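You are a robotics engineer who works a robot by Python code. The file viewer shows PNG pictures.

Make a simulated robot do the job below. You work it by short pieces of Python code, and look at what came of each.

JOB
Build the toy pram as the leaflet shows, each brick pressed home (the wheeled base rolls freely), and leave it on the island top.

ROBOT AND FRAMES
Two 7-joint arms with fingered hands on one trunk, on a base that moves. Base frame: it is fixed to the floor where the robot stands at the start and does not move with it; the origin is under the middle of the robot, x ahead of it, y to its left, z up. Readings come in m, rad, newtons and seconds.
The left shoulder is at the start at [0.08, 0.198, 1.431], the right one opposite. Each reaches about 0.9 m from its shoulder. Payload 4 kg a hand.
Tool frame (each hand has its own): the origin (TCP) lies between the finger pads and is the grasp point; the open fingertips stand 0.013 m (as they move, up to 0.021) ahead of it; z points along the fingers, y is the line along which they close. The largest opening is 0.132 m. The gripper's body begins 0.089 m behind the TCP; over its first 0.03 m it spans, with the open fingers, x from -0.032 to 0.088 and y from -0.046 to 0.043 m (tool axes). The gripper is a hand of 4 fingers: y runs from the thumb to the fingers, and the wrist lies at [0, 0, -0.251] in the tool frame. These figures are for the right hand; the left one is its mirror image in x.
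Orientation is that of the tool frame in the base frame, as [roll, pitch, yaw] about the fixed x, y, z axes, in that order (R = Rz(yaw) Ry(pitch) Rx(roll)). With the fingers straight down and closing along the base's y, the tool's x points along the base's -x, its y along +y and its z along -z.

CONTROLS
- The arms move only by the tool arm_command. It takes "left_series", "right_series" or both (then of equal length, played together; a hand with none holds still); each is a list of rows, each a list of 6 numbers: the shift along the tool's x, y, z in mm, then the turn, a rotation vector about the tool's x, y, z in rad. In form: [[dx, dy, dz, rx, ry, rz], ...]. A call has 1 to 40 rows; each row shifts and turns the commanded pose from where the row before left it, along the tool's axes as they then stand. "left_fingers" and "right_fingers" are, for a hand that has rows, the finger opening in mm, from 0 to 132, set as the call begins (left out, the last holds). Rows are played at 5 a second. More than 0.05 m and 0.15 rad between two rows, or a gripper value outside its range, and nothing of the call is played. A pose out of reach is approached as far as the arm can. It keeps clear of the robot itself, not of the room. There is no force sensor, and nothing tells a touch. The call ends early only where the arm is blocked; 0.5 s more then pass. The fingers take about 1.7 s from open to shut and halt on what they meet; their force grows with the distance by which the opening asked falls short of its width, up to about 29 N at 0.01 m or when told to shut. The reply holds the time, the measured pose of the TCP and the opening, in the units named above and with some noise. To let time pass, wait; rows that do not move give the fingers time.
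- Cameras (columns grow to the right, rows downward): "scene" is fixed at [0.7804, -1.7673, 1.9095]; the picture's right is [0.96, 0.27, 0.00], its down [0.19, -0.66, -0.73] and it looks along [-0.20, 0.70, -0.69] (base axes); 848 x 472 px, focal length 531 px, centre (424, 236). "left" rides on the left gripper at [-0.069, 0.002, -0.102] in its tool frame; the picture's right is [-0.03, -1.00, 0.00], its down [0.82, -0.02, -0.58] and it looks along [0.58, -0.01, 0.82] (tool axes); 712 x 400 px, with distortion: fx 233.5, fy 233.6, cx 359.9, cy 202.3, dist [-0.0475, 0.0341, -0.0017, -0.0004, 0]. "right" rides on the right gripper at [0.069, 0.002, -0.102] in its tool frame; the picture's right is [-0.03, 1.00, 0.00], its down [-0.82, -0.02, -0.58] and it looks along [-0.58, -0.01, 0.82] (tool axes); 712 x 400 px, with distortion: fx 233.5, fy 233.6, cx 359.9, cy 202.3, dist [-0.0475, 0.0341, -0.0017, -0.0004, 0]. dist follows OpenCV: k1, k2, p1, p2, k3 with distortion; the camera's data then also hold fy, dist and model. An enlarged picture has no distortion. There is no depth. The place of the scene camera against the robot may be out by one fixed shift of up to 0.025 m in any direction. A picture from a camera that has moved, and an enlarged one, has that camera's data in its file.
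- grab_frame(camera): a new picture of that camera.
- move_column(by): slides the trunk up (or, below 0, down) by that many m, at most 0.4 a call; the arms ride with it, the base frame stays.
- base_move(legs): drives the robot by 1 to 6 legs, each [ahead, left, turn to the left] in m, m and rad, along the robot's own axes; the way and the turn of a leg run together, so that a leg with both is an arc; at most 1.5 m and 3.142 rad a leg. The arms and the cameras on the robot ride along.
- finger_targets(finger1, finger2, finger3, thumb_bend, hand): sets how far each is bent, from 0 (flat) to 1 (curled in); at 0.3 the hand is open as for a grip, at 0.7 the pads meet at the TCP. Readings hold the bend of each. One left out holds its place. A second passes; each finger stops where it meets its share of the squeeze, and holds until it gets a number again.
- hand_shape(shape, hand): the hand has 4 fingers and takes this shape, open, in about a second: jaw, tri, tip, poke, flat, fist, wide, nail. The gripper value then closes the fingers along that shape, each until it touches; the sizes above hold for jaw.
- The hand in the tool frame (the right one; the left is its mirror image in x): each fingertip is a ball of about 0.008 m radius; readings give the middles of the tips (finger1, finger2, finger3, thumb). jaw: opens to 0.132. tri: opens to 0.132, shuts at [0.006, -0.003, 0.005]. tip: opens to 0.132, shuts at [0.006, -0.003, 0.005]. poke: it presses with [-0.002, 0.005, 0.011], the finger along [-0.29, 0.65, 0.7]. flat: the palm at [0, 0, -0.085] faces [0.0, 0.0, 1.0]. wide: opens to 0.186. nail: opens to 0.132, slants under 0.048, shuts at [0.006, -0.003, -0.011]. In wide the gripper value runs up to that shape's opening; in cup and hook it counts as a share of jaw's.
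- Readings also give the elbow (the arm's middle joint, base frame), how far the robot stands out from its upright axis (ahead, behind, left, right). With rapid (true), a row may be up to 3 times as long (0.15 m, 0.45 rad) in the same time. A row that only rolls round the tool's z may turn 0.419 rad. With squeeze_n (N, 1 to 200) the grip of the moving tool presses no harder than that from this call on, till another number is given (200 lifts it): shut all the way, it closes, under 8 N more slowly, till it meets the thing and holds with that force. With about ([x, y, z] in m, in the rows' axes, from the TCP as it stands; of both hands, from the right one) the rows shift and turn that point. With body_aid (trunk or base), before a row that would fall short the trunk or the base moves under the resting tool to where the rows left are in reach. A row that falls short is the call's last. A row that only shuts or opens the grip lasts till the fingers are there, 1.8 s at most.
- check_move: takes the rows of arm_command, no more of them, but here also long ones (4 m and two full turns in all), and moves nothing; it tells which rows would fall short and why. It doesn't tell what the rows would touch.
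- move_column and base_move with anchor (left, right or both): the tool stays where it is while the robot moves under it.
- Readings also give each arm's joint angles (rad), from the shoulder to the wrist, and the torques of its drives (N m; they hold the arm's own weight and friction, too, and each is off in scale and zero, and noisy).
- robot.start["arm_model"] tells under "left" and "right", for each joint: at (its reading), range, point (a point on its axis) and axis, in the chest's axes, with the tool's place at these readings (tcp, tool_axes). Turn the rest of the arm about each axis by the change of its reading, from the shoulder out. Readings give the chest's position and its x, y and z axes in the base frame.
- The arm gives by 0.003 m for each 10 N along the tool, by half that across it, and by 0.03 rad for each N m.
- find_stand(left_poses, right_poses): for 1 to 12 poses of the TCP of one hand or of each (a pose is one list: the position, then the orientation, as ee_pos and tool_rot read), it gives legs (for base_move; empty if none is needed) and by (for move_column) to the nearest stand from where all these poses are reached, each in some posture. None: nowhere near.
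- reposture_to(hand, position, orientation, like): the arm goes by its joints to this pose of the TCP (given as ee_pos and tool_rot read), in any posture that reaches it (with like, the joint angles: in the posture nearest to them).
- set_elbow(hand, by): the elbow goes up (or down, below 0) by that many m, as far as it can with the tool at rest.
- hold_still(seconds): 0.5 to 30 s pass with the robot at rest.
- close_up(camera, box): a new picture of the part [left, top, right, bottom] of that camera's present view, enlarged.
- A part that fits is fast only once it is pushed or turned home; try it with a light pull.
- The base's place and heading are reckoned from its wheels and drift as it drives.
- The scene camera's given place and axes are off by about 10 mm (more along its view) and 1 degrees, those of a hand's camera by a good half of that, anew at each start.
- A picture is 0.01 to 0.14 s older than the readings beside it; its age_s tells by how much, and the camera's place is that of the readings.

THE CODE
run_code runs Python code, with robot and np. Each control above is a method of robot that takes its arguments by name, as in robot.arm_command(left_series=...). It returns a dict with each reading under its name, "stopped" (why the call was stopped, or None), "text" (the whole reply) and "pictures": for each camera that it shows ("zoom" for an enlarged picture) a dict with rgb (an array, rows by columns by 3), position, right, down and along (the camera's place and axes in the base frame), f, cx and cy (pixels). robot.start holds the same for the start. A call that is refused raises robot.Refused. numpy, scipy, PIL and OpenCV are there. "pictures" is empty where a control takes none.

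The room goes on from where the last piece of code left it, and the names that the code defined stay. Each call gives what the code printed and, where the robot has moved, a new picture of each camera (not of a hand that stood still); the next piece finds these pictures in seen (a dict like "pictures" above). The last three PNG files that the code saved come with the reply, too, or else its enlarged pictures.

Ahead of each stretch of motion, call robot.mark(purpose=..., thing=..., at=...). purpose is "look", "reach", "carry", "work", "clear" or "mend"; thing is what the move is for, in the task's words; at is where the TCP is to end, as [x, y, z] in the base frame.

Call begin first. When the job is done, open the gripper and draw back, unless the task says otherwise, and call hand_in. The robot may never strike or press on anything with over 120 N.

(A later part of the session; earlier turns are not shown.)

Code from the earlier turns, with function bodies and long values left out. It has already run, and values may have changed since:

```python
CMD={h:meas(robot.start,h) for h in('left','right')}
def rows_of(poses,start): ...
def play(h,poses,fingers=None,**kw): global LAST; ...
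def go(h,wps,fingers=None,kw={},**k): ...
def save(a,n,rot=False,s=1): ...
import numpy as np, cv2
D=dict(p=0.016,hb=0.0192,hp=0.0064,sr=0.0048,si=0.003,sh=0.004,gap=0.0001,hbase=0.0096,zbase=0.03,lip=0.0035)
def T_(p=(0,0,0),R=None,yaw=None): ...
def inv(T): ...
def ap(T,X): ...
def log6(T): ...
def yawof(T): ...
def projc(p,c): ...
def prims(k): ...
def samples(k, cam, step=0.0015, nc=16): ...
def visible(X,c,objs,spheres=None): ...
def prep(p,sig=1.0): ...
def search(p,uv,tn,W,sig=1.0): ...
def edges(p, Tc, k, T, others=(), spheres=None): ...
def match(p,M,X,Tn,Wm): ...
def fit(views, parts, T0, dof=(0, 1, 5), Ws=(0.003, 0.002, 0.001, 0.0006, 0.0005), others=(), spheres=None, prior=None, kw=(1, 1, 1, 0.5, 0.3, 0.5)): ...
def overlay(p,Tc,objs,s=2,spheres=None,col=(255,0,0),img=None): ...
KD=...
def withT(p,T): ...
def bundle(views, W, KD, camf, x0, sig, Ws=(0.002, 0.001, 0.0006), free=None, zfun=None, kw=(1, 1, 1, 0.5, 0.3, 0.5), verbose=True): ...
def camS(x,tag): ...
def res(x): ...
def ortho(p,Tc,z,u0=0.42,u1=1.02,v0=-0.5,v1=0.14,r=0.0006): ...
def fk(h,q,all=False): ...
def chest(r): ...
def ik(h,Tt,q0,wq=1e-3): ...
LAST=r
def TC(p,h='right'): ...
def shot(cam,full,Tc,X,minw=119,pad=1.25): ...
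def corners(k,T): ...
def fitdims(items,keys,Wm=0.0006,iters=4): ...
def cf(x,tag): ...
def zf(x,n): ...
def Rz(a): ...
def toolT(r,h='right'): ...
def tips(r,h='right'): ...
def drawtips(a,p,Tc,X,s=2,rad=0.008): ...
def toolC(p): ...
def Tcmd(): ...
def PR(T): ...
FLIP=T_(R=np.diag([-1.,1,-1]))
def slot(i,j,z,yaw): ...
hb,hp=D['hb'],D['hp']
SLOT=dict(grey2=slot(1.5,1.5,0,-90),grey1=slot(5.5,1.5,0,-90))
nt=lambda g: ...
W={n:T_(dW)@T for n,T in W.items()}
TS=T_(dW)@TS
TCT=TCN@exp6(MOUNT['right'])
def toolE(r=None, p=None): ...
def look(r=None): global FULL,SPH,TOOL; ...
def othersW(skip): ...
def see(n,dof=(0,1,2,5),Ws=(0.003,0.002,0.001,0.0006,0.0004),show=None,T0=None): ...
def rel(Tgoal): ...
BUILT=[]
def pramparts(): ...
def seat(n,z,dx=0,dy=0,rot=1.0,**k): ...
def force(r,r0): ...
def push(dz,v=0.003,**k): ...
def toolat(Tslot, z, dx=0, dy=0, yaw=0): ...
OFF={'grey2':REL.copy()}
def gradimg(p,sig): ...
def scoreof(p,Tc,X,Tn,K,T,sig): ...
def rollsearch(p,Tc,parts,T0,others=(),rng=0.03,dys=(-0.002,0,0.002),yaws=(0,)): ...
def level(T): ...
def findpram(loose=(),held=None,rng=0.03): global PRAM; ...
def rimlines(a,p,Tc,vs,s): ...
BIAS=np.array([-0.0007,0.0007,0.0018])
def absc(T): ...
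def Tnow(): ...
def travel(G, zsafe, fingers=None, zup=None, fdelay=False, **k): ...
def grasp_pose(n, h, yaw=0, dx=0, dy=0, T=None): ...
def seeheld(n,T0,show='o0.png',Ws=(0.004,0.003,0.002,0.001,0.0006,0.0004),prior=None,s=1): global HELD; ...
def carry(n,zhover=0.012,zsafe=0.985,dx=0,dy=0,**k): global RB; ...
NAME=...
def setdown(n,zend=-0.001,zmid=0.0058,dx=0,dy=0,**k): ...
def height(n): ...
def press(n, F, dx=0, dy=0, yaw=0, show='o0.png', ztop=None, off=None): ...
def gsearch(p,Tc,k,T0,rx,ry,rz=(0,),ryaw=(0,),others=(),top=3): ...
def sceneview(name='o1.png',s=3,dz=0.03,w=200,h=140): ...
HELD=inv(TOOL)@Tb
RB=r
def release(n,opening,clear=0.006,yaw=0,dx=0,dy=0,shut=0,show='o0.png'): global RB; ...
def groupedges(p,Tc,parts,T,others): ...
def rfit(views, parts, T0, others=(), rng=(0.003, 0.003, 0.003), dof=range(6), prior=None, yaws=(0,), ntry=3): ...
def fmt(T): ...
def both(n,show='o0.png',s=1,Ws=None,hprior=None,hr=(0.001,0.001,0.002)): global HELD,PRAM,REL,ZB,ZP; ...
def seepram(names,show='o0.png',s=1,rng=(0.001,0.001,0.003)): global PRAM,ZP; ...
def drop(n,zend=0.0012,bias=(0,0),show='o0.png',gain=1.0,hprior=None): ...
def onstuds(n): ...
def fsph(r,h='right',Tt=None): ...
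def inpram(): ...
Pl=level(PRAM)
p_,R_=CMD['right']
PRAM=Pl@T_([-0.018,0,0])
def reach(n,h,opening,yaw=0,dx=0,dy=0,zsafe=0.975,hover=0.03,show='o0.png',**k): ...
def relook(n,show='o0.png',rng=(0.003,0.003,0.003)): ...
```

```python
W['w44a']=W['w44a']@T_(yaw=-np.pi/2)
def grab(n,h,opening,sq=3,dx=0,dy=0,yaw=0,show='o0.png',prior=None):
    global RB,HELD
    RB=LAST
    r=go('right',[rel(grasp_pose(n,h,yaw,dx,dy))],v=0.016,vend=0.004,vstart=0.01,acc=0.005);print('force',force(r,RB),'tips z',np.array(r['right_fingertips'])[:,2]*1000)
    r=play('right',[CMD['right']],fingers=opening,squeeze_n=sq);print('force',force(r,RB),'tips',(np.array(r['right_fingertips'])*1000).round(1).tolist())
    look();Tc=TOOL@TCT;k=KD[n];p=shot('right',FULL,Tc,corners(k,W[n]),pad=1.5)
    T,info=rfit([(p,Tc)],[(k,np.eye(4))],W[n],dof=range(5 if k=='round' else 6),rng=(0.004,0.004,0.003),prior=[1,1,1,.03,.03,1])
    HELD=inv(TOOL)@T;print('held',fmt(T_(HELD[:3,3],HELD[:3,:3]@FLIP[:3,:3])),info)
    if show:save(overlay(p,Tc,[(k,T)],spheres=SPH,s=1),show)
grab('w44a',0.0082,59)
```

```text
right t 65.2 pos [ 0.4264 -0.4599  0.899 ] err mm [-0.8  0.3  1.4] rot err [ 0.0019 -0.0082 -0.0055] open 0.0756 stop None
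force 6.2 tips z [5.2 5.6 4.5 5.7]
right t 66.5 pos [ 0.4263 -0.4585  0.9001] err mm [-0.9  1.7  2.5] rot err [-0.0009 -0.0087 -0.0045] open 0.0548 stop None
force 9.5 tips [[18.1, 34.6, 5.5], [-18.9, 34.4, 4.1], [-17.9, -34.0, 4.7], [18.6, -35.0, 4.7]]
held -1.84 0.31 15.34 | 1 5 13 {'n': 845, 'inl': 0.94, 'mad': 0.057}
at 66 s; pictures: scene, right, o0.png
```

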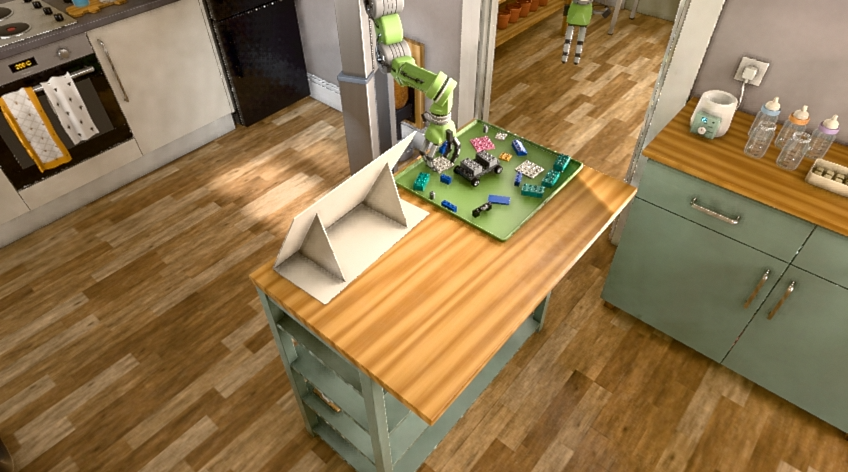

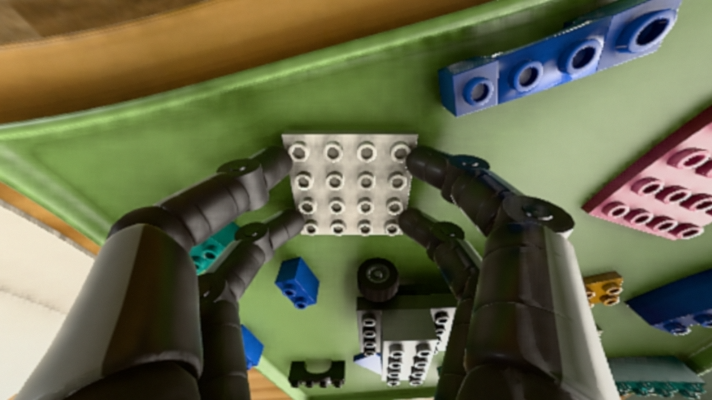

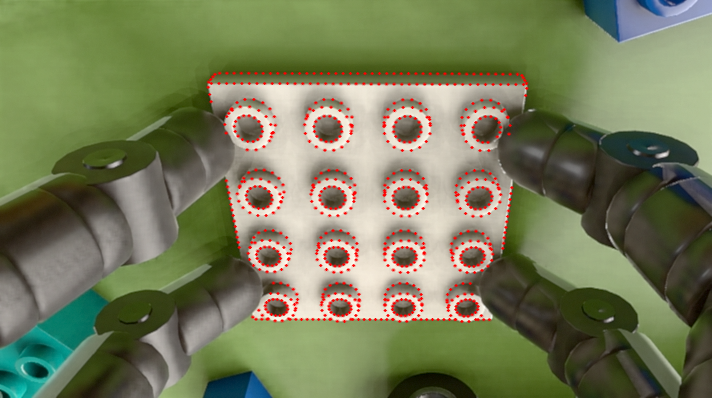

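```python
def lift(n,dz=0.02,show='o0.png',prior=None):
    global HELD,RB
    robot.mark(purpose='carry',thing=NAME[n],at=(level(PRAM)@SLOT[n]@inv(HELD))[:3,3].tolist())
    r=go('right',[(CMD['right'][0]+[0,0,dz],CMD['right'][1])],v=0.01,vstart=0.005,vend=0.01);RB=r;print('tips',(np.array(r['right_fingertips'])*1000).round(1).tolist())
    look();Tc=TOOL@TCT;k=KD[n];p=shot('right',FULL,Tc,corners(k,TOOL@HELD),pad=1.5)
    T,info=rfit([(p,Tc)],[(k,np.eye(4))],TOOL@HELD,dof=range(5 if k=='round' else 6),rng=(0.002,0.002,0.004),prior=prior)
    HELD=inv(TOOL)@T;print('held',fmt(T_(HELD[:3,3],HELD[:3,:3]@FLIP[:3,:3])),info)
    if show:save(overlay(p,Tc,[(k,T)],spheres=SPH,s=1),show)
    return info.get('inl',0)>0.75
lift('w44a',0.024)
```

```text
right t 68.3 pos [ 0.4268 -0.4596  0.9216] err mm [-0.4  0.6  0. ] rot err [ 0.0009 -0.0062 -0.0055] open 0.0583 stop None
tips [[18.4, 38.2, 5.3], [-17.9, 37.1, 4.6], [-17.8, -37.1, 4.9], [19.2, -37.3, 5.0]]
POOR FIT
held -3.12 1.63 19.60 | 21 15 15 {'n': 894, 'inl': 0.41, 'mad': 0.167}
at 68 s; pictures: scene, right, o0.png
```

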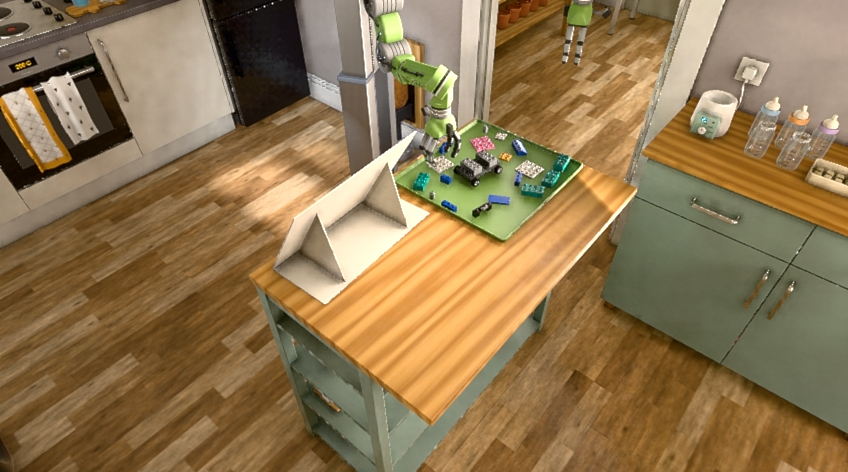

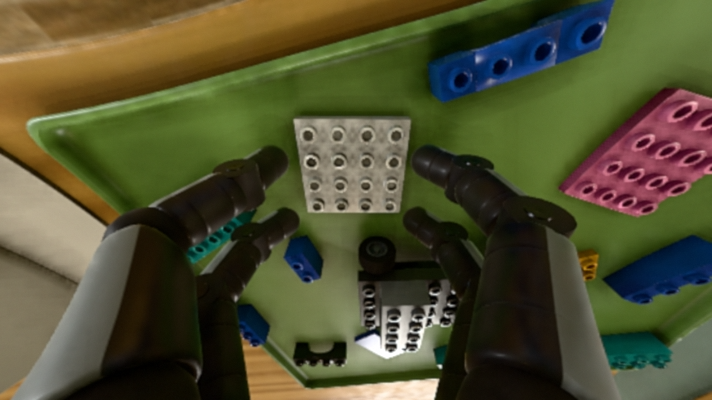

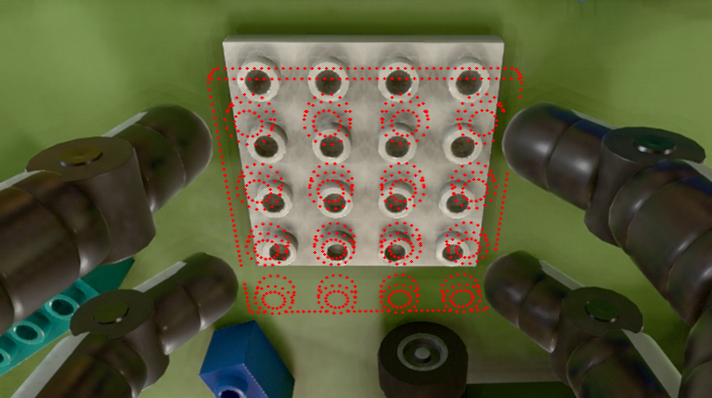

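```python
T=relook('w44a',show=None)
robot.mark(purpose='mend',thing=NAME['w44a'],at=grasp_pose('w44a',0.01)[:3,3].tolist())
r=go('right',[rel(grasp_pose('w44a',0.024))],fingers=74,v=0.004,vend=0.004,vstart=0.004)
look();T=relook('w44a',show=None)
grab('w44a',0.0095,0,sq=5)
```

```text
w44a shift 1.02 1.25 -0.01 | 0 0 -17 {'n': 933, 'inl': 0.95, 'mad': 0.05} in tool [-0.7  0.9 36.6]
right t 69.2 pos [ 0.4274 -0.4593  0.9161] err mm [-1.   0.7  2.1] rot err [-0.0031  0.0028 -0.0009] open 0.0731 stop None
w44a shift 0.75 0.44 0.86 | 0 0 1 {'n': 933, 'inl': 0.94, 'mad': 0.054} in tool [-0.6  0.8 29.2]
right t 70.0 pos [ 0.4285 -0.4596  0.9016] err mm [-0.6  0.1  2.3] rot err [-0.0007 -0.0054  0.001 ] open 0.0732 stop None
force 0.8 tips z [5.  5.3 4.9 5.6]
right t 71.3 pos [ 0.4281 -0.4591  0.9028] err mm [-1.   0.6  3.5] rot err [ 0.0011 -0.003   0.002 ] open 0.0465 stop None
force 5.5 tips [[17.8, 30.5, 5.3], [-17.9, 31.5, 5.0], [-17.5, -31.7, 5.4], [19.3, -30.1, 4.9]]
held -0.52 -0.39 17.54 | 6 2 1 {'n': 760, 'inl': 0.95, 'mad': 0.052}
at 71 s; pictures: scene, right, o0.png
```

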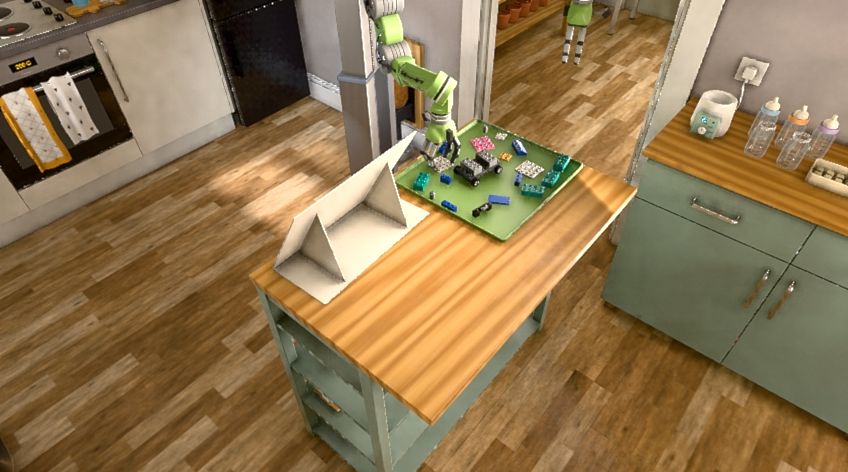

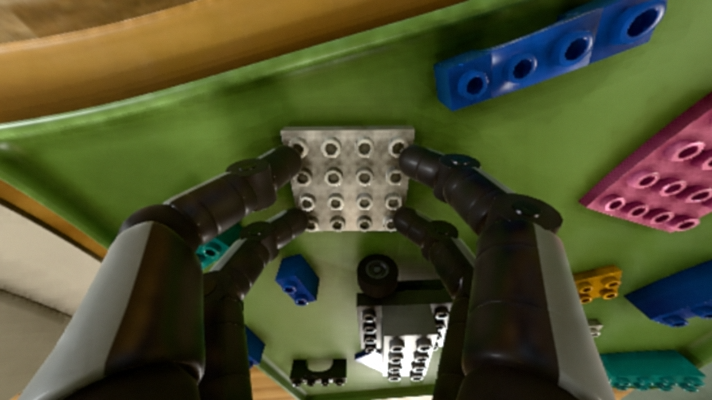

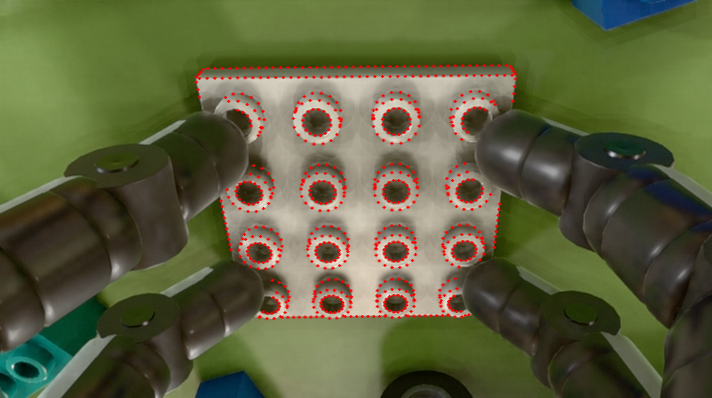

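```python
ok=lift('w44a',0.02)
```

```text
right t 72.3 pos [ 0.4277 -0.4605  0.9213] err mm [-1.4 -0.8  2. ] rot err [-0.0015 -0.0048  0.003 ] open 0.0398 stop None
tips [[18.2, 26.8, 4.4], [-17.8, 26.2, 4.9], [-17.9, -27.7, 5.3], [18.7, -26.9, 4.9]]
held 0.01 0.19 19.80 | -20 8 -37 {'n': 675, 'inl': 0.94, 'mad': 0.054}
at 72 s; pictures: scene, right, o0.png
```

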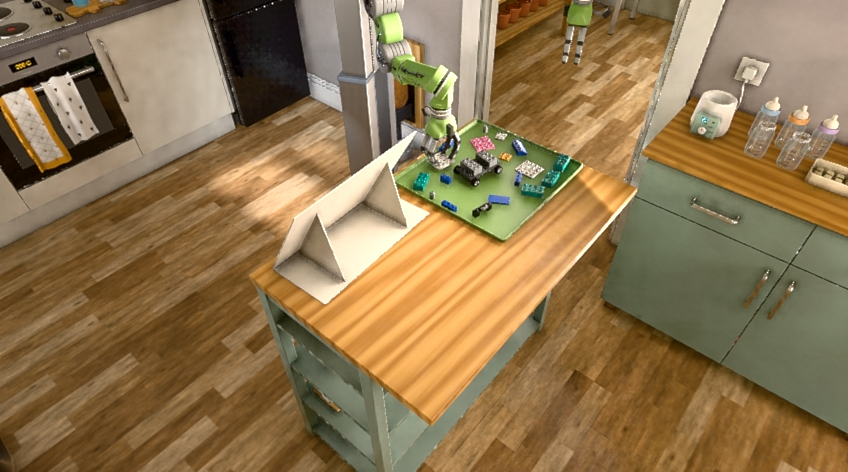

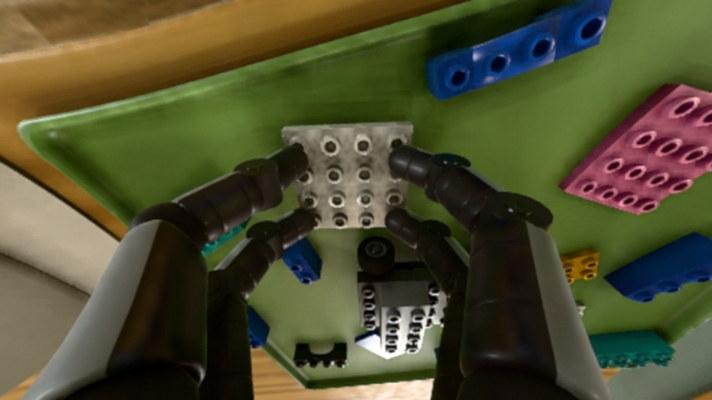

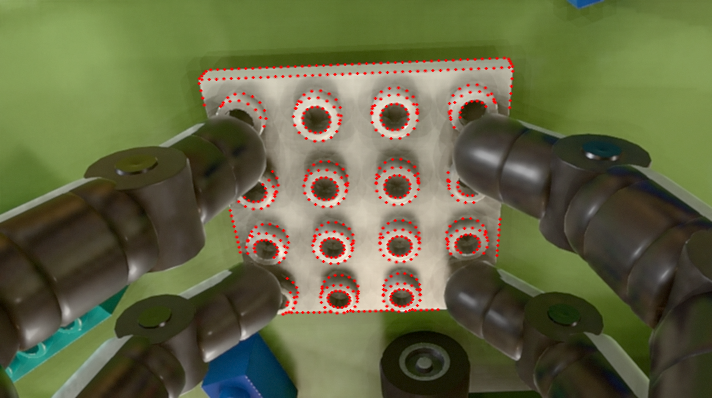

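```python
r=robot.hold_still(seconds=1.0);LAST=r;print(r['right_opening'],(np.array(r['right_fingertips'])*1000).round(1).tolist())
look();seeheld('w44a',TOOL@HELD,show=None,Ws=(0.002,0.0015,0.001,0.001,0.0006,0.0004))
X=ap(TOOL,np.array([[0,0,0.01]]));zq=shot('scene',robot.grab_frame(camera='scene')['pictures']['scene'],TS,X,minw=142);c=projc(zq,ap(inv(TS),X))[0].astype(int)
save(zq['rgb'][c[1]-90:c[1]+70,c[0]-130:c[0]+130],'o1.png',s=4.5)
```

```text
0.0398 [[18.2, 26.8, 4.4], [-17.8, 26.2, 4.9], [-17.9, -27.7, 5.3], [18.7, -26.9, 4.9]]
held in tool mm/mrad [  0.    0.2  19.8 -20.4   7.9 -36.3] {'n': 675, 'inl': 0.94, 'mad': 0.06}
at 73 s; pictures: scene, o1.png
```

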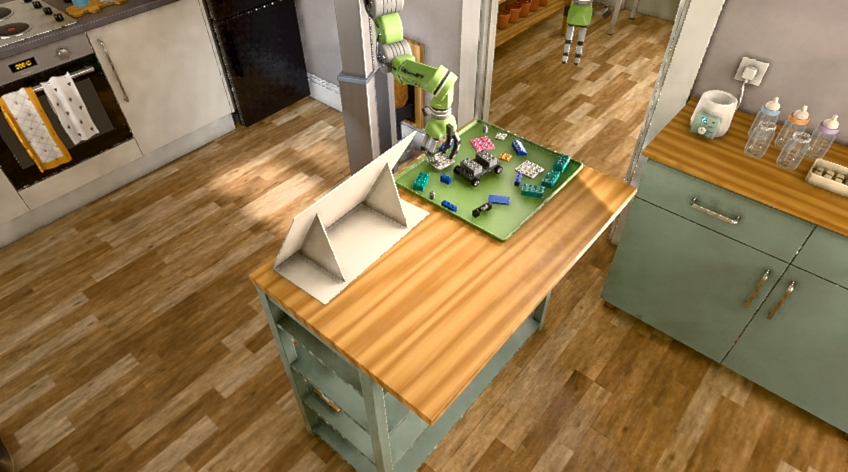

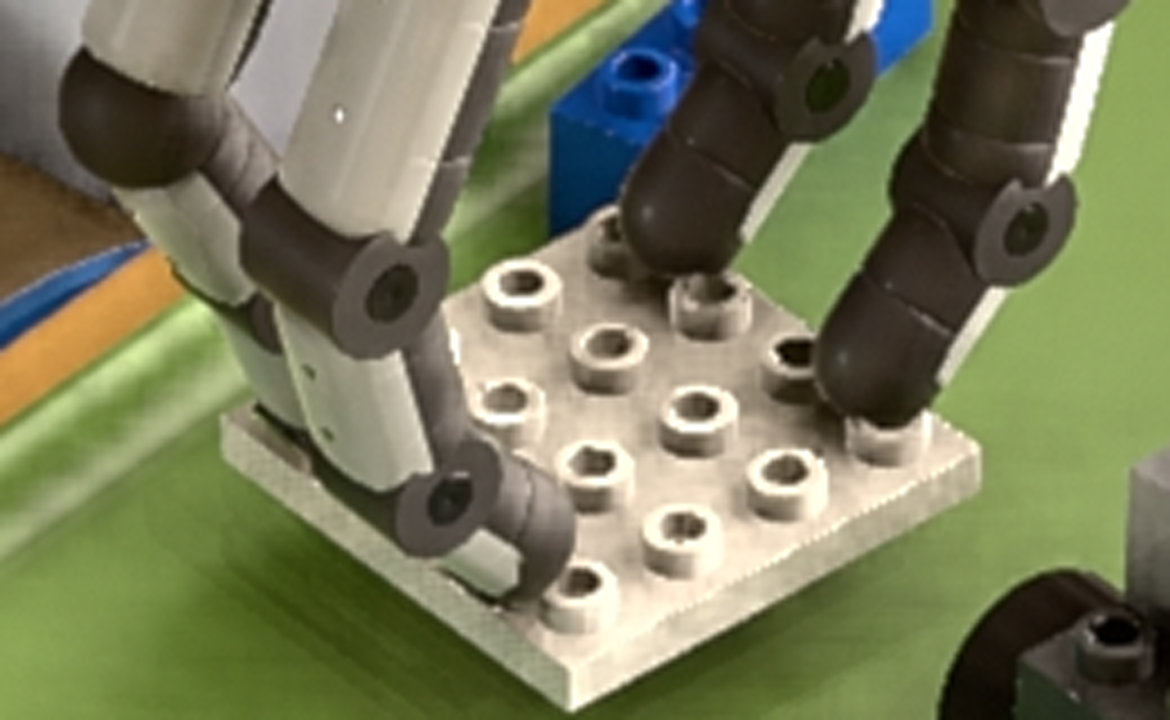

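```python
r=carry('w44a',zhover=0.009,zsafe=0.985,v=0.03);del W['w44a']
look();findpram(held='w44a',rng=0.02);both('w44a')
```

```text
right t 75.4 pos [ 0.5355 -0.4902  0.9655] err mm [-0.2  1.1  2. ] rot err [ 0.0066 -0.0001 -0.003 ] open 0.0397 stop None
tips [ 25.8   4.5  26.2   4.9 -27.7   5.3 -26.9   4.9]
roll search: dx -2 dy 0 mm, score 0.429; next best 0.236 at -9
pram shift -0.65 -0.10 0.32 | 3 1 -2 {'n': 1023, 'inl': 0.91, 'mad': 0.089}
held 0.00 0.26 19.95 | -30 12 -42 {'n': 671, 'inl': 0.96, 'mad': 0.056}
w44a from its seat: -0.21 2.99 8.17 | 13 8 2
at 75 s; pictures: scene, right, o0.png
```

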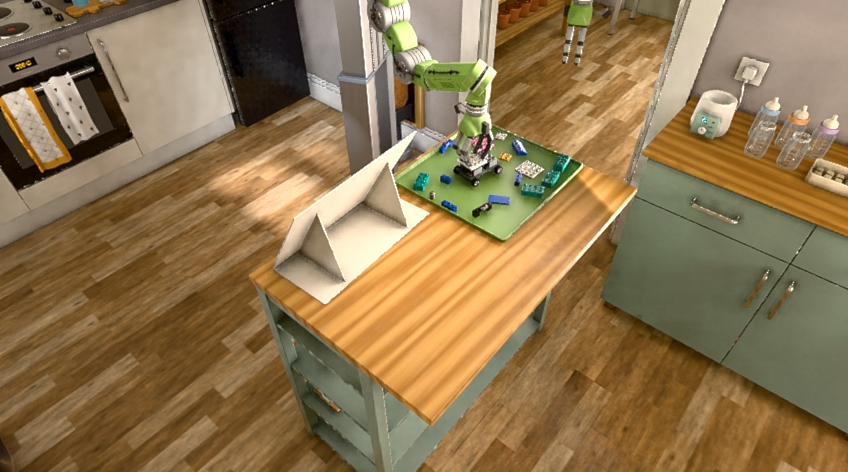

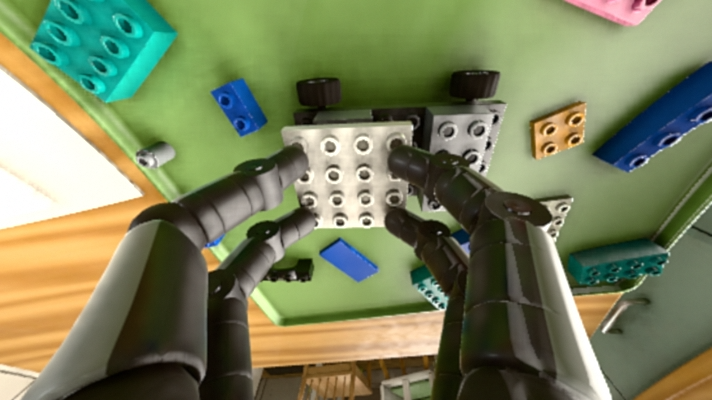

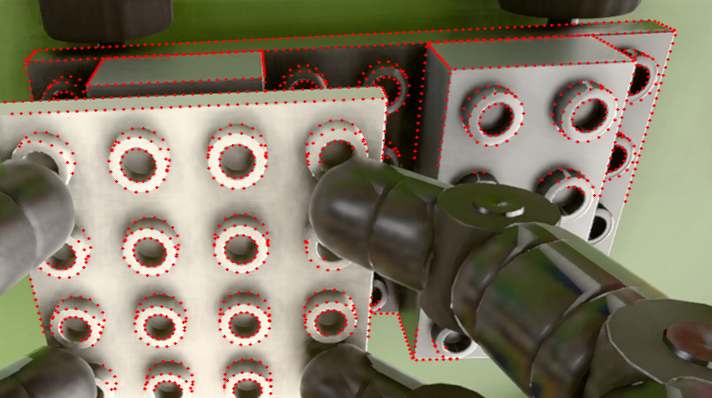

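```python
def align(n,z=0.0056,dx=0,dy=0,show='o0.png',hprior=None):
    global RB
    c=rel(PRAM@SLOT[n]@T_([dx,dy,z])@inv(HELD));dz=CMD['right'][0][2]-c[0][2]
    r=go('right',[(c[0]+[0,0,max(0.0,dz*0.45)],c[1]),c],v=0.004,vend=0.002,vstart=0.004,blend=0.001);RB=r
    look();both(n,show=show,hprior=hprior)
align('w44a',show=None);ok=drop('w44a')
```

```text
right t 76.1 pos [ 0.5328 -0.4936  0.9622] err mm [-1.4 -0.   1.2] rot err [ 0.0023 -0.0054 -0.0004] open 0.0397 stop None
pram shift -0.13 -0.61 0.07 | 3 1 0 {'n': 1021, 'inl': 0.91, 'mad': 0.094}
held -0.02 0.27 19.93 | -30 12 -42 {'n': 671, 'inl': 0.96, 'mad': 0.053}
w44a from its seat: -0.35 -0.36 5.41 | 0 -9 2
right t 77.2 pos [ 0.5338 -0.4937  0.9608] err mm [-1.  -0.1  4.3] rot err [-0.0062 -0.0026  0.0028] open 0.0398 stop None
force 3.2
pram shift -0.48 0.02 0.18 | 3 2 2 {'n': 1034, 'inl': 0.91, 'mad': 0.093}
held 0.02 0.17 19.85 | -31 13 -43 {'n': 668, 'inl': 0.95, 'mad': 0.053}
w44a from its seat: 0.04 -0.09 3.31 | -7 -1 0
captured True
at 77 s; pictures: scene, right, o0.png
```

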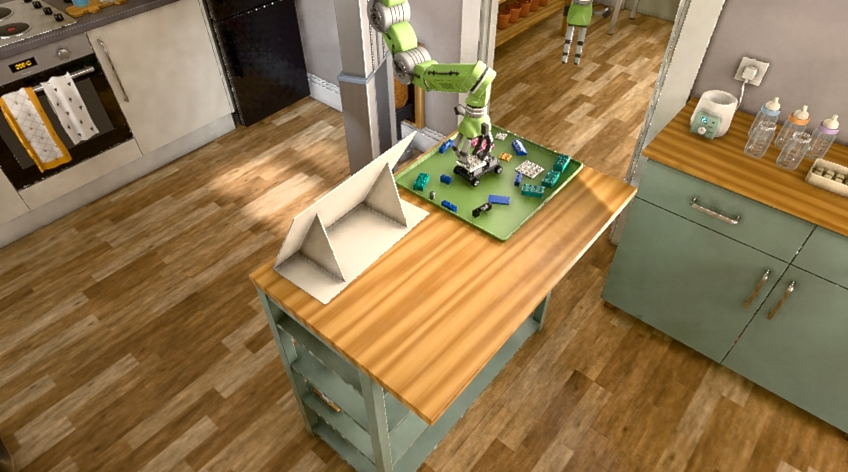

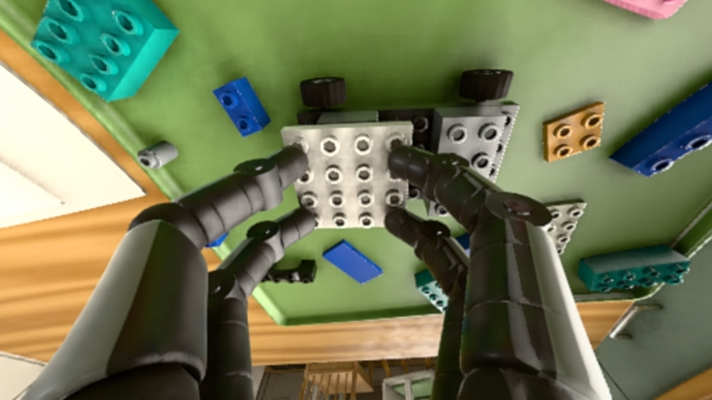

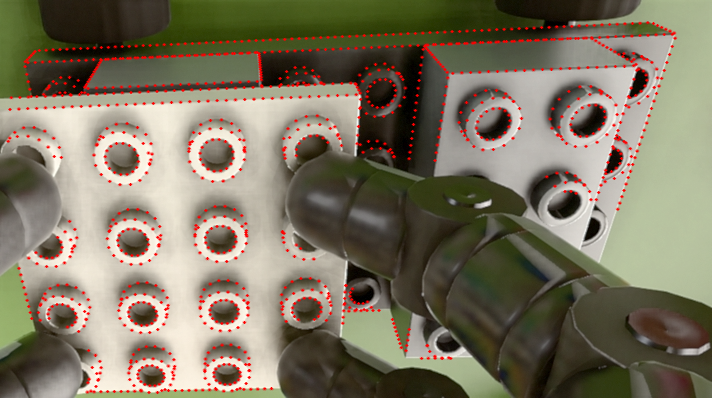

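```python
def pressheld(n,F,F0=3,comp=0.00016,show='o0.png',shift=(0,0)):
    global HELD
    Pl=level(PRAM);robot.mark(purpose='work',thing=NAME[n],at=(TOOL[:3,3]-[0,0,REL[2,3]]).tolist())
    d=np.array([0,0,-(max(0,REL[2,3])+(F-F0)*0.00056)])+Pl[:3,0]*(shift[0]-comp*(F-F0))+Pl[:3,1]*shift[1]
    r=go('right',[(CMD['right'][0]+d,CMD['right'][1])],v=0.006,vend=0.003,vstart=0.004,acc=0.003);print('force',force(r,RB),'tips',(np.array(r['right_fingertips'])*1000).round(1).tolist())
    look();OFF[n]=T_([0,0,0.0003]);findpram([n],rng=0.02);seepram([n],show)
pressheld('w44a',35)
```

```text
right t 78.5 pos [ 0.5324 -0.4951  0.9548] err mm [ 0.4  2.7 19.5] rot err [-0.0098 -0.0125  0.0018] open 0.0428 stop None
force 30.9 tips [[18.5, 24.9, 2.3], [-18.3, 25.1, 3.2], [-17.7, -29.9, 5.5], [18.7, -28.8, 5.2]]
roll search: dx -4 dy 0 mm, score 0.419; next best 0.266 at 12
pram shift 0.12 0.27 -0.38 | 2 1 -0 {'n': 1102, 'inl': 0.91, 'mad': 0.087}
w44a from its seat: 0.05 -0.08 -0.14 | 3 -2 1 {'n': 662, 'inl': 0.94, 'mad': 0.062}
tips middle over the pram [-32.3   0.3  33.4]
at 79 s; pictures: scene, right, left, o0.png
```

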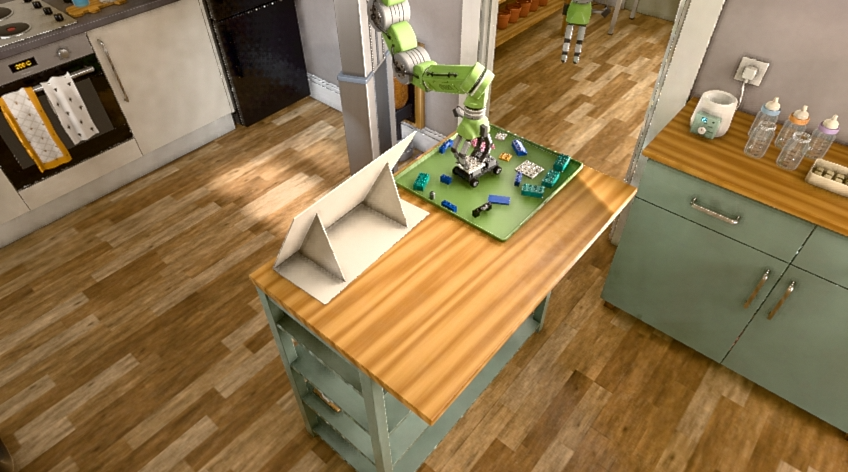

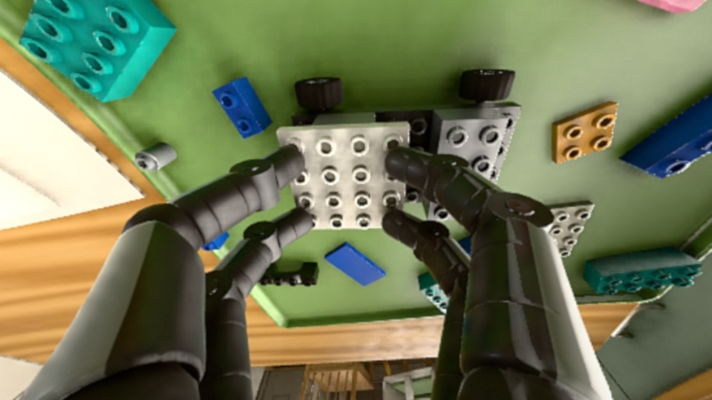

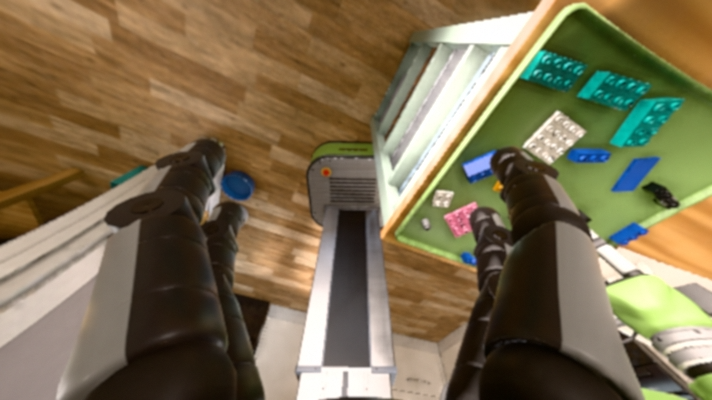

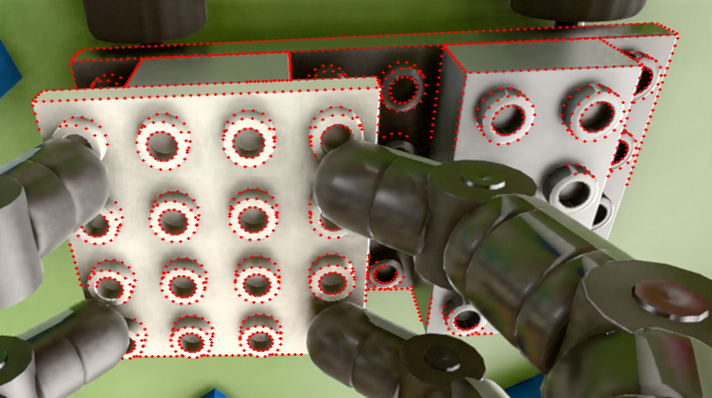

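```python
def letgo(n,opening,F=32,comp=0.00016,shift=0.0):
    # ease off the press, then open at rest
    global PRAM
    Pl=level(PRAM);robot.mark(purpose='clear',thing=NAME[n],at=(TOOL[:3,3]+[0,0,0.02]).tolist())
    dz=max(0.0,TOOL[2,3]-(CMD['right'][0][2]+BIAS[2])-0.0005)
    if dz>0.001:r=go('right',[(CMD['right'][0]+[0,0,dz]+Pl[:3,0]*(comp*F+shift),CMD['right'][1])],v=0.01,vend=0.006,vstart=0.006)
    r=play('right',[CMD['right']],fingers=opening,squeeze_n=8)
    PRAM=Pl@T_([shift,0,0])
    if n not in BUILT:BUILT.append(n)
    W['base']=PRAM@T_([0,0,-D['hbase']])
def othersW(skip): return [(KD[m],W[m]) for m in W if m not in skip and m!='base']+[(k,level(PRAM)@T) for k,T in pramparts()]
letgo('w44a',50,comp=0.0001)
W['w44b']=W['w44b']@T_(yaw=-np.pi/2);SLOT['w44b']=slot(5.5,1.5,hb,-90)
T=reach('w44b',0.0145,47,zsafe=0.985,hover=0.022)
```

```text
right t 79.3 pos [ 0.533  -0.4946  0.9567] err mm [-0.8  0.6  4.1] rot err [ 0.0002 -0.0024  0.0008] open 0.0405 stop None
right t 80.5 pos [ 0.533  -0.4943  0.9579] err mm [-0.8  0.9  5.3] rot err [ 0.0022 -0.0064  0.0018] open 0.051 stop None
right t 82.8 pos [ 0.7035 -0.4086  0.9268] err mm [-0.6  0.8  1.3] rot err [0.0004 0.0013 0.0006] open 0.0458 stop None
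w44b shift -1.17 0.63 0.07 | 0 0 3 {'n': 894, 'inl': 0.91, 'mad': 0.057} in tool [ 0.5  0.7 42. ]
at 83 s; pictures: scene, right, left, o0.png
```

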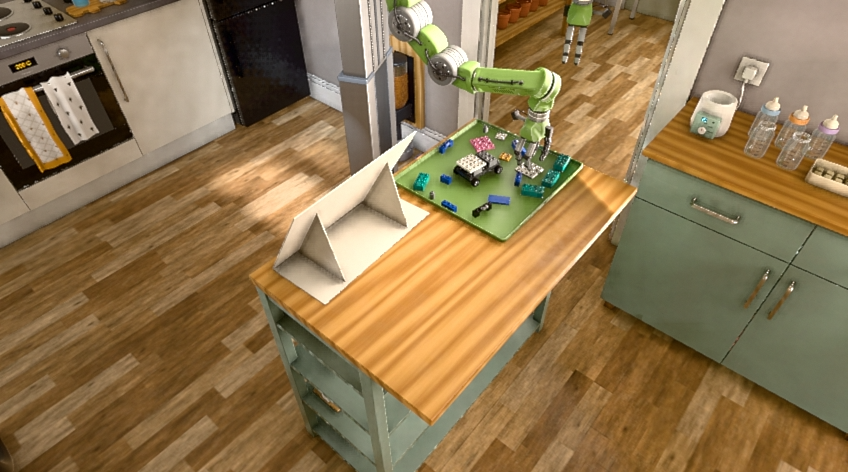

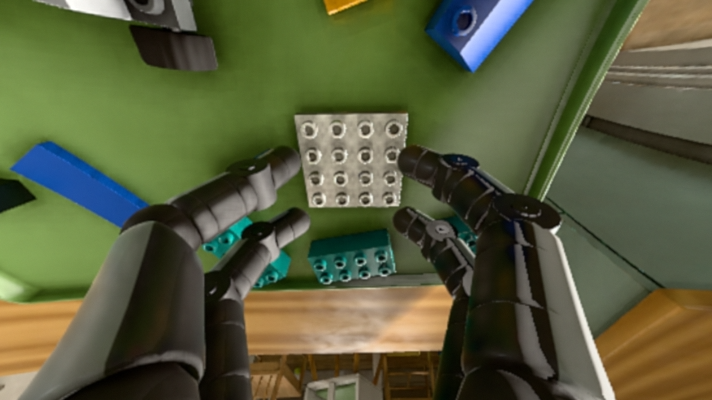

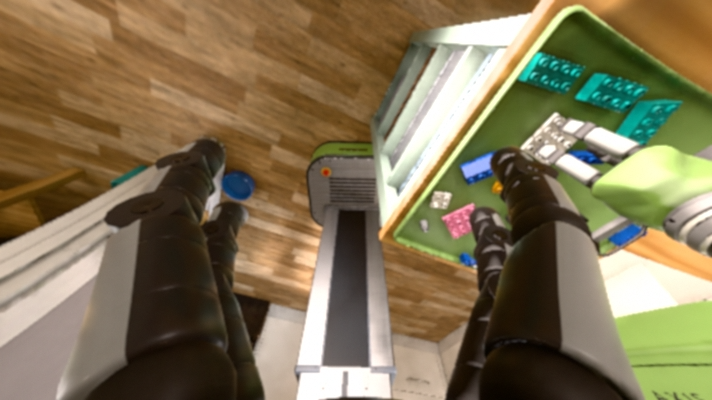

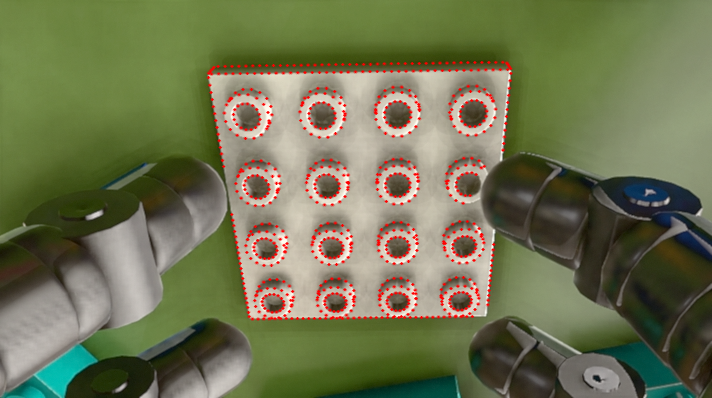

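```python
grab('w44b',0.0152,0,sq=5,show=None)
ok=lift('w44b',0.02)
```

```text
right t 83.7 pos [ 0.7024 -0.408   0.9066] err mm [-1.4  0.6  3. ] rot err [-0.0032 -0.0059  0.0042] open 0.0461 stop None
force 1.7 tips z [5.  4.8 4.5 5.1]
right t 84.4 pos [ 0.7042 -0.4071  0.9083] err mm [0.4 1.5 4.7] rot err [-0.0032 -0.0059  0.0032] open 0.0425 stop None
force 3.7 tips [[17.4, 26.3, 5.4], [-18.0, 32.2, 4.8], [-17.8, -30.5, 4.5], [18.1, -29.2, 5.4]]
held 1.57 -0.60 21.09 | 2 9 -15 {'n': 740, 'inl': 0.89, 'mad': 0.058}
right t 85.4 pos [ 0.702  -0.4076  0.9253] err mm [-1.8  1.   1.7] rot err [-0.0032 -0.0059  0.0032] open 0.0382 stop None
tips [[18.1, 28.0, 5.2], [-18.3, 29.3, 4.3], [-17.8, -29.1, 5.2], [18.7, -24.9, 5.6]]
held 1.96 0.08 21.98 | -7 20 -6 {'n': 714, 'inl': 0.95, 'mad': 0.063}
at 85 s; pictures: scene, right, o0.png
```

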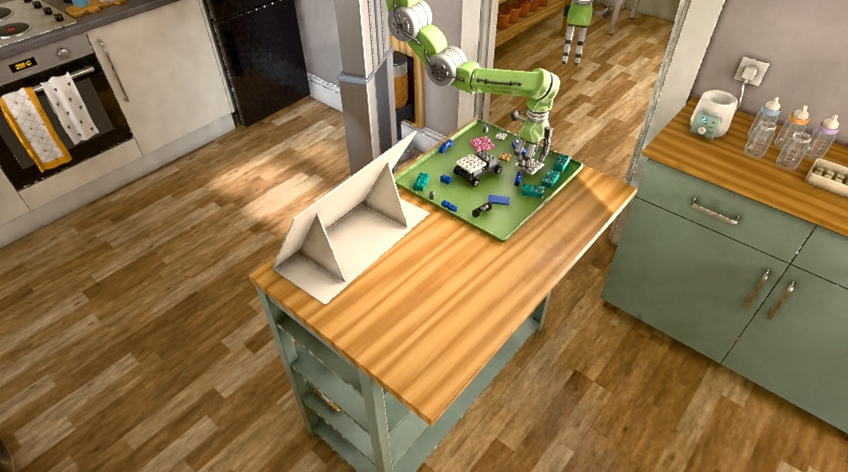

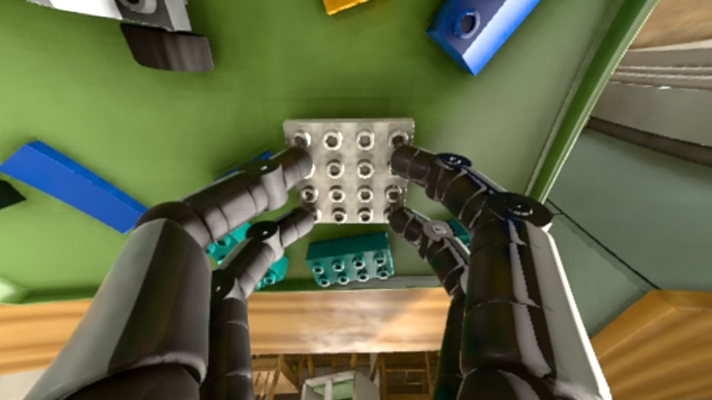

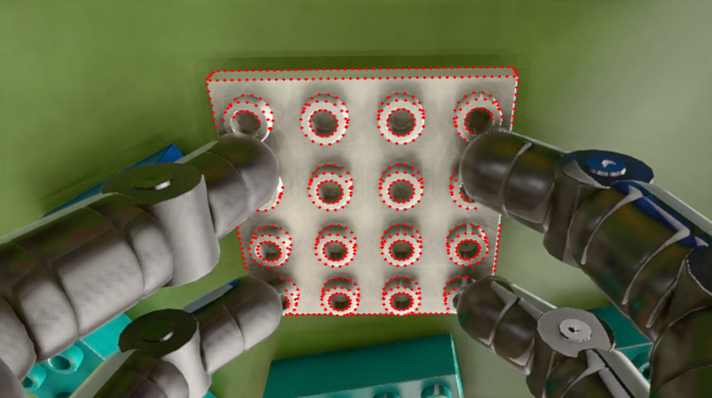

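```python
r=carry('w44b',zhover=0.0105,zsafe=0.99,v=0.03,dy=0.003);del W['w44b']
look();findpram(held='w44b',rng=0.02);both('w44b')
```

```text
right t 87.8 pos [ 0.5694 -0.4429  0.9686] err mm [-1.5  0.1  1.2] rot err [-0.0055  0.0013 -0.0011] open 0.0379 stop None
tips [ 26.7   4.9  29.3   4.3 -29.1   5.2 -24.9   5.6]
roll search: dx 3 dy 0 mm, score 0.471; next best 0.327 at 20
pram shift 0.71 0.50 0.24 | 1 -1 3 {'n': 1162, 'inl': 0.89, 'mad': 0.073}
held 2.00 -0.07 22.12 | -9 27 -6 {'n': 707, 'inl': 0.95, 'mad': 0.054}
w44b from its seat: 0.17 -1.35 9.11 | -5 5 -6
at 88 s; pictures: scene, right, o0.png
```

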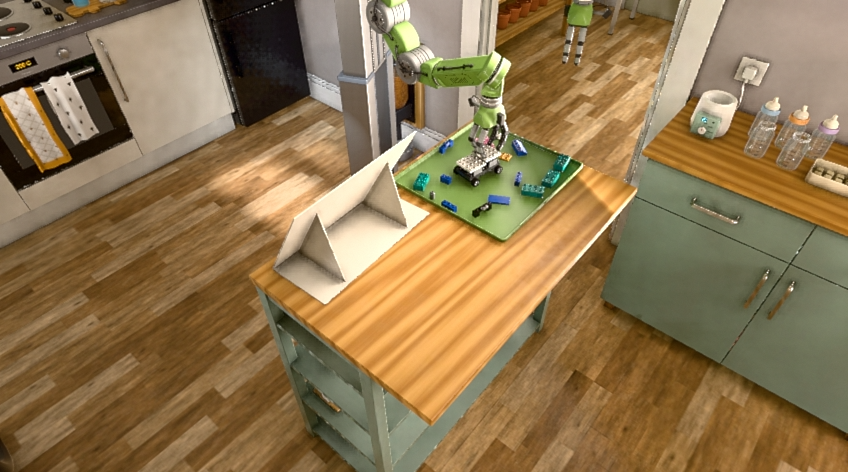

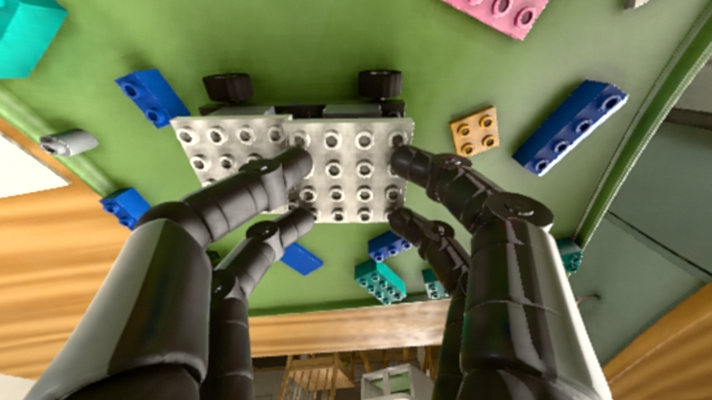

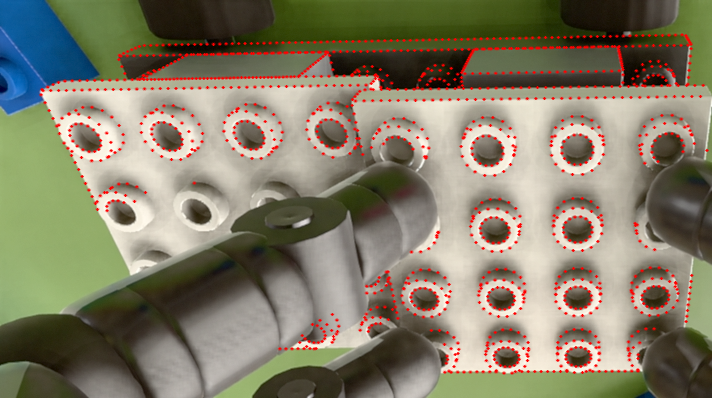

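```python
align('w44b',dy=0.0011,show=None)
ok=drop('w44b')
if ok:pressheld('w44b',36,comp=0.00014)
```

```text
right t 88.8 pos [ 0.5702 -0.4407  0.9653] err mm [-1.7  0.2  1.4] rot err [ 0.001  -0.0027  0.0007] open 0.0383 stop None
pram shift -0.26 0.86 0.14 | 2 -1 -0 {'n': 1138, 'inl': 0.92, 'mad': 0.072}
held 2.02 -0.06 22.08 | -10 28 -7 {'n': 706, 'inl': 0.95, 'mad': 0.058}
w44b from its seat: 0.59 1.36 5.82 | 7 0 3
right t 90.0 pos [ 0.5691 -0.4408  0.9628] err mm [-1.7  0.8  3.7] rot err [ 0.0004 -0.0078  0.001 ] open 0.0384 stop None
force 3.6
pram shift 0.28 -1.38 0.12 | 1 -2 2 {'n': 1145, 'inl': 0.92, 'mad': 0.073}
held 2.02 -0.08 21.97 | -10 31 -7 {'n': 707, 'inl': 0.95, 'mad': 0.056}
w44b from its seat: 0.11 0.01 3.02 | 2 -2 -1
captured True
right t 91.3 pos [ 0.5691 -0.444   0.9578] err mm [ 0.9  1.4 20.2] rot err [-0.0106 -0.0221  0.0021] open 0.0396 stop None
force 30.4 tips [[18.2, 27.2, 5.3], [-18.3, 29.3, 4.3], [-17.8, -29.1, 5.2], [18.7, -24.9, 5.6]]
roll search: dx -2 dy 0 mm, score 0.440; next best 0.336 at -18
pram shift -0.36 0.16 0.06 | 2 -2 -1 {'n': 1171, 'inl': 0.91, 'mad': 0.076}
w44b from its seat: 0.13 0.02 -0.41 | 0 -2 -2 {'n': 678, 'inl': 0.93, 'mad': 0.055}
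tips middle over the pram [32.7 -1.3 34.3]
at 91 s; pictures: scene, right, left, o0.png
```

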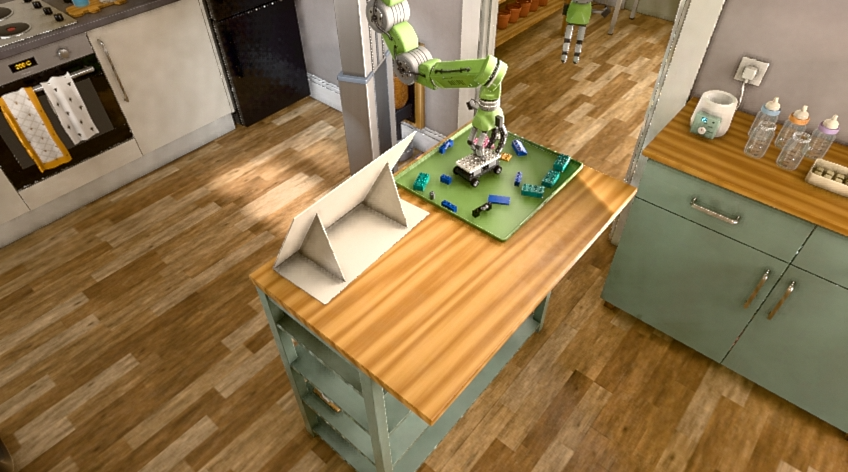

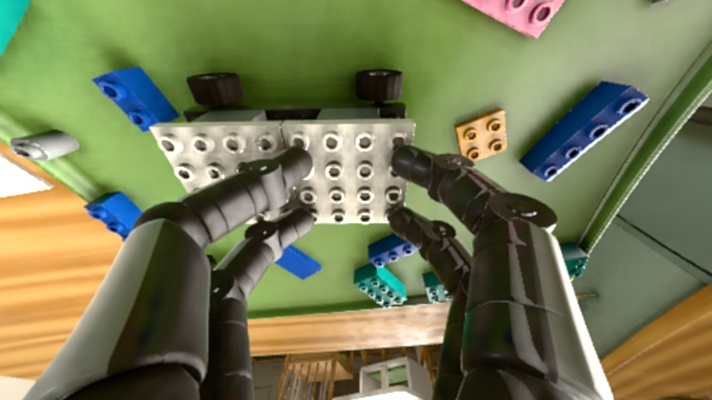

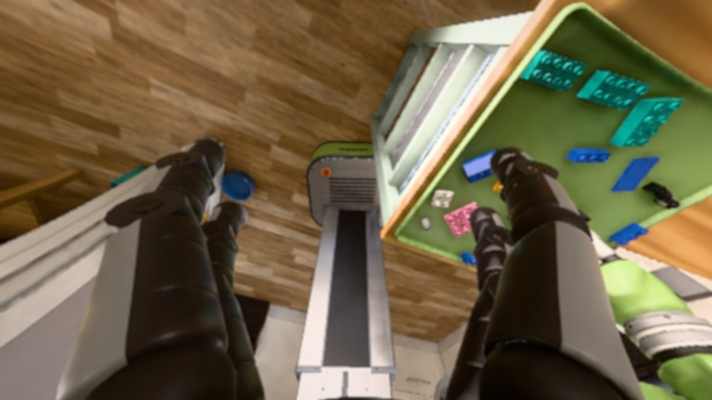

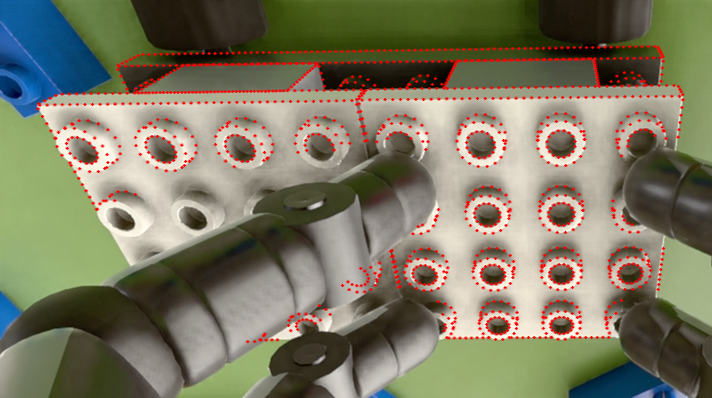

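```python
SLOT.update(teal2=slot(3.5,0.5,hb+hp,180),teal1=slot(3.5,2.5,hb+hp,180),teal3=slot(6.5,1.5,hb+hp,-90),teal4=slot(0.5,1.5,hb+hp,-90))
for n in('teal1','teal2','teal4'):W[n]=W[n]@T_(yaw=np.pi)
def cancheck(Gs):
    r=robot.check_move(right_series=rows_of([absc(G) for G in Gs],CMD['right']));print(r['text'].split('right fingertips')[0])
cancheck([T_([0,0,0.05])@grasp_pose('teal2',0.028),grasp_pose('teal2',0.028),toolat(level(PRAM)@SLOT['teal2'],0.06),toolat(level(PRAM)@SLOT['teal2'],0.01),T_([0,0,0.05])@grasp_pose('teal1',0.028),grasp_pose('teal1',0.028)])
```

```text
every row is in reach
at 91 s; pictures: scene
```

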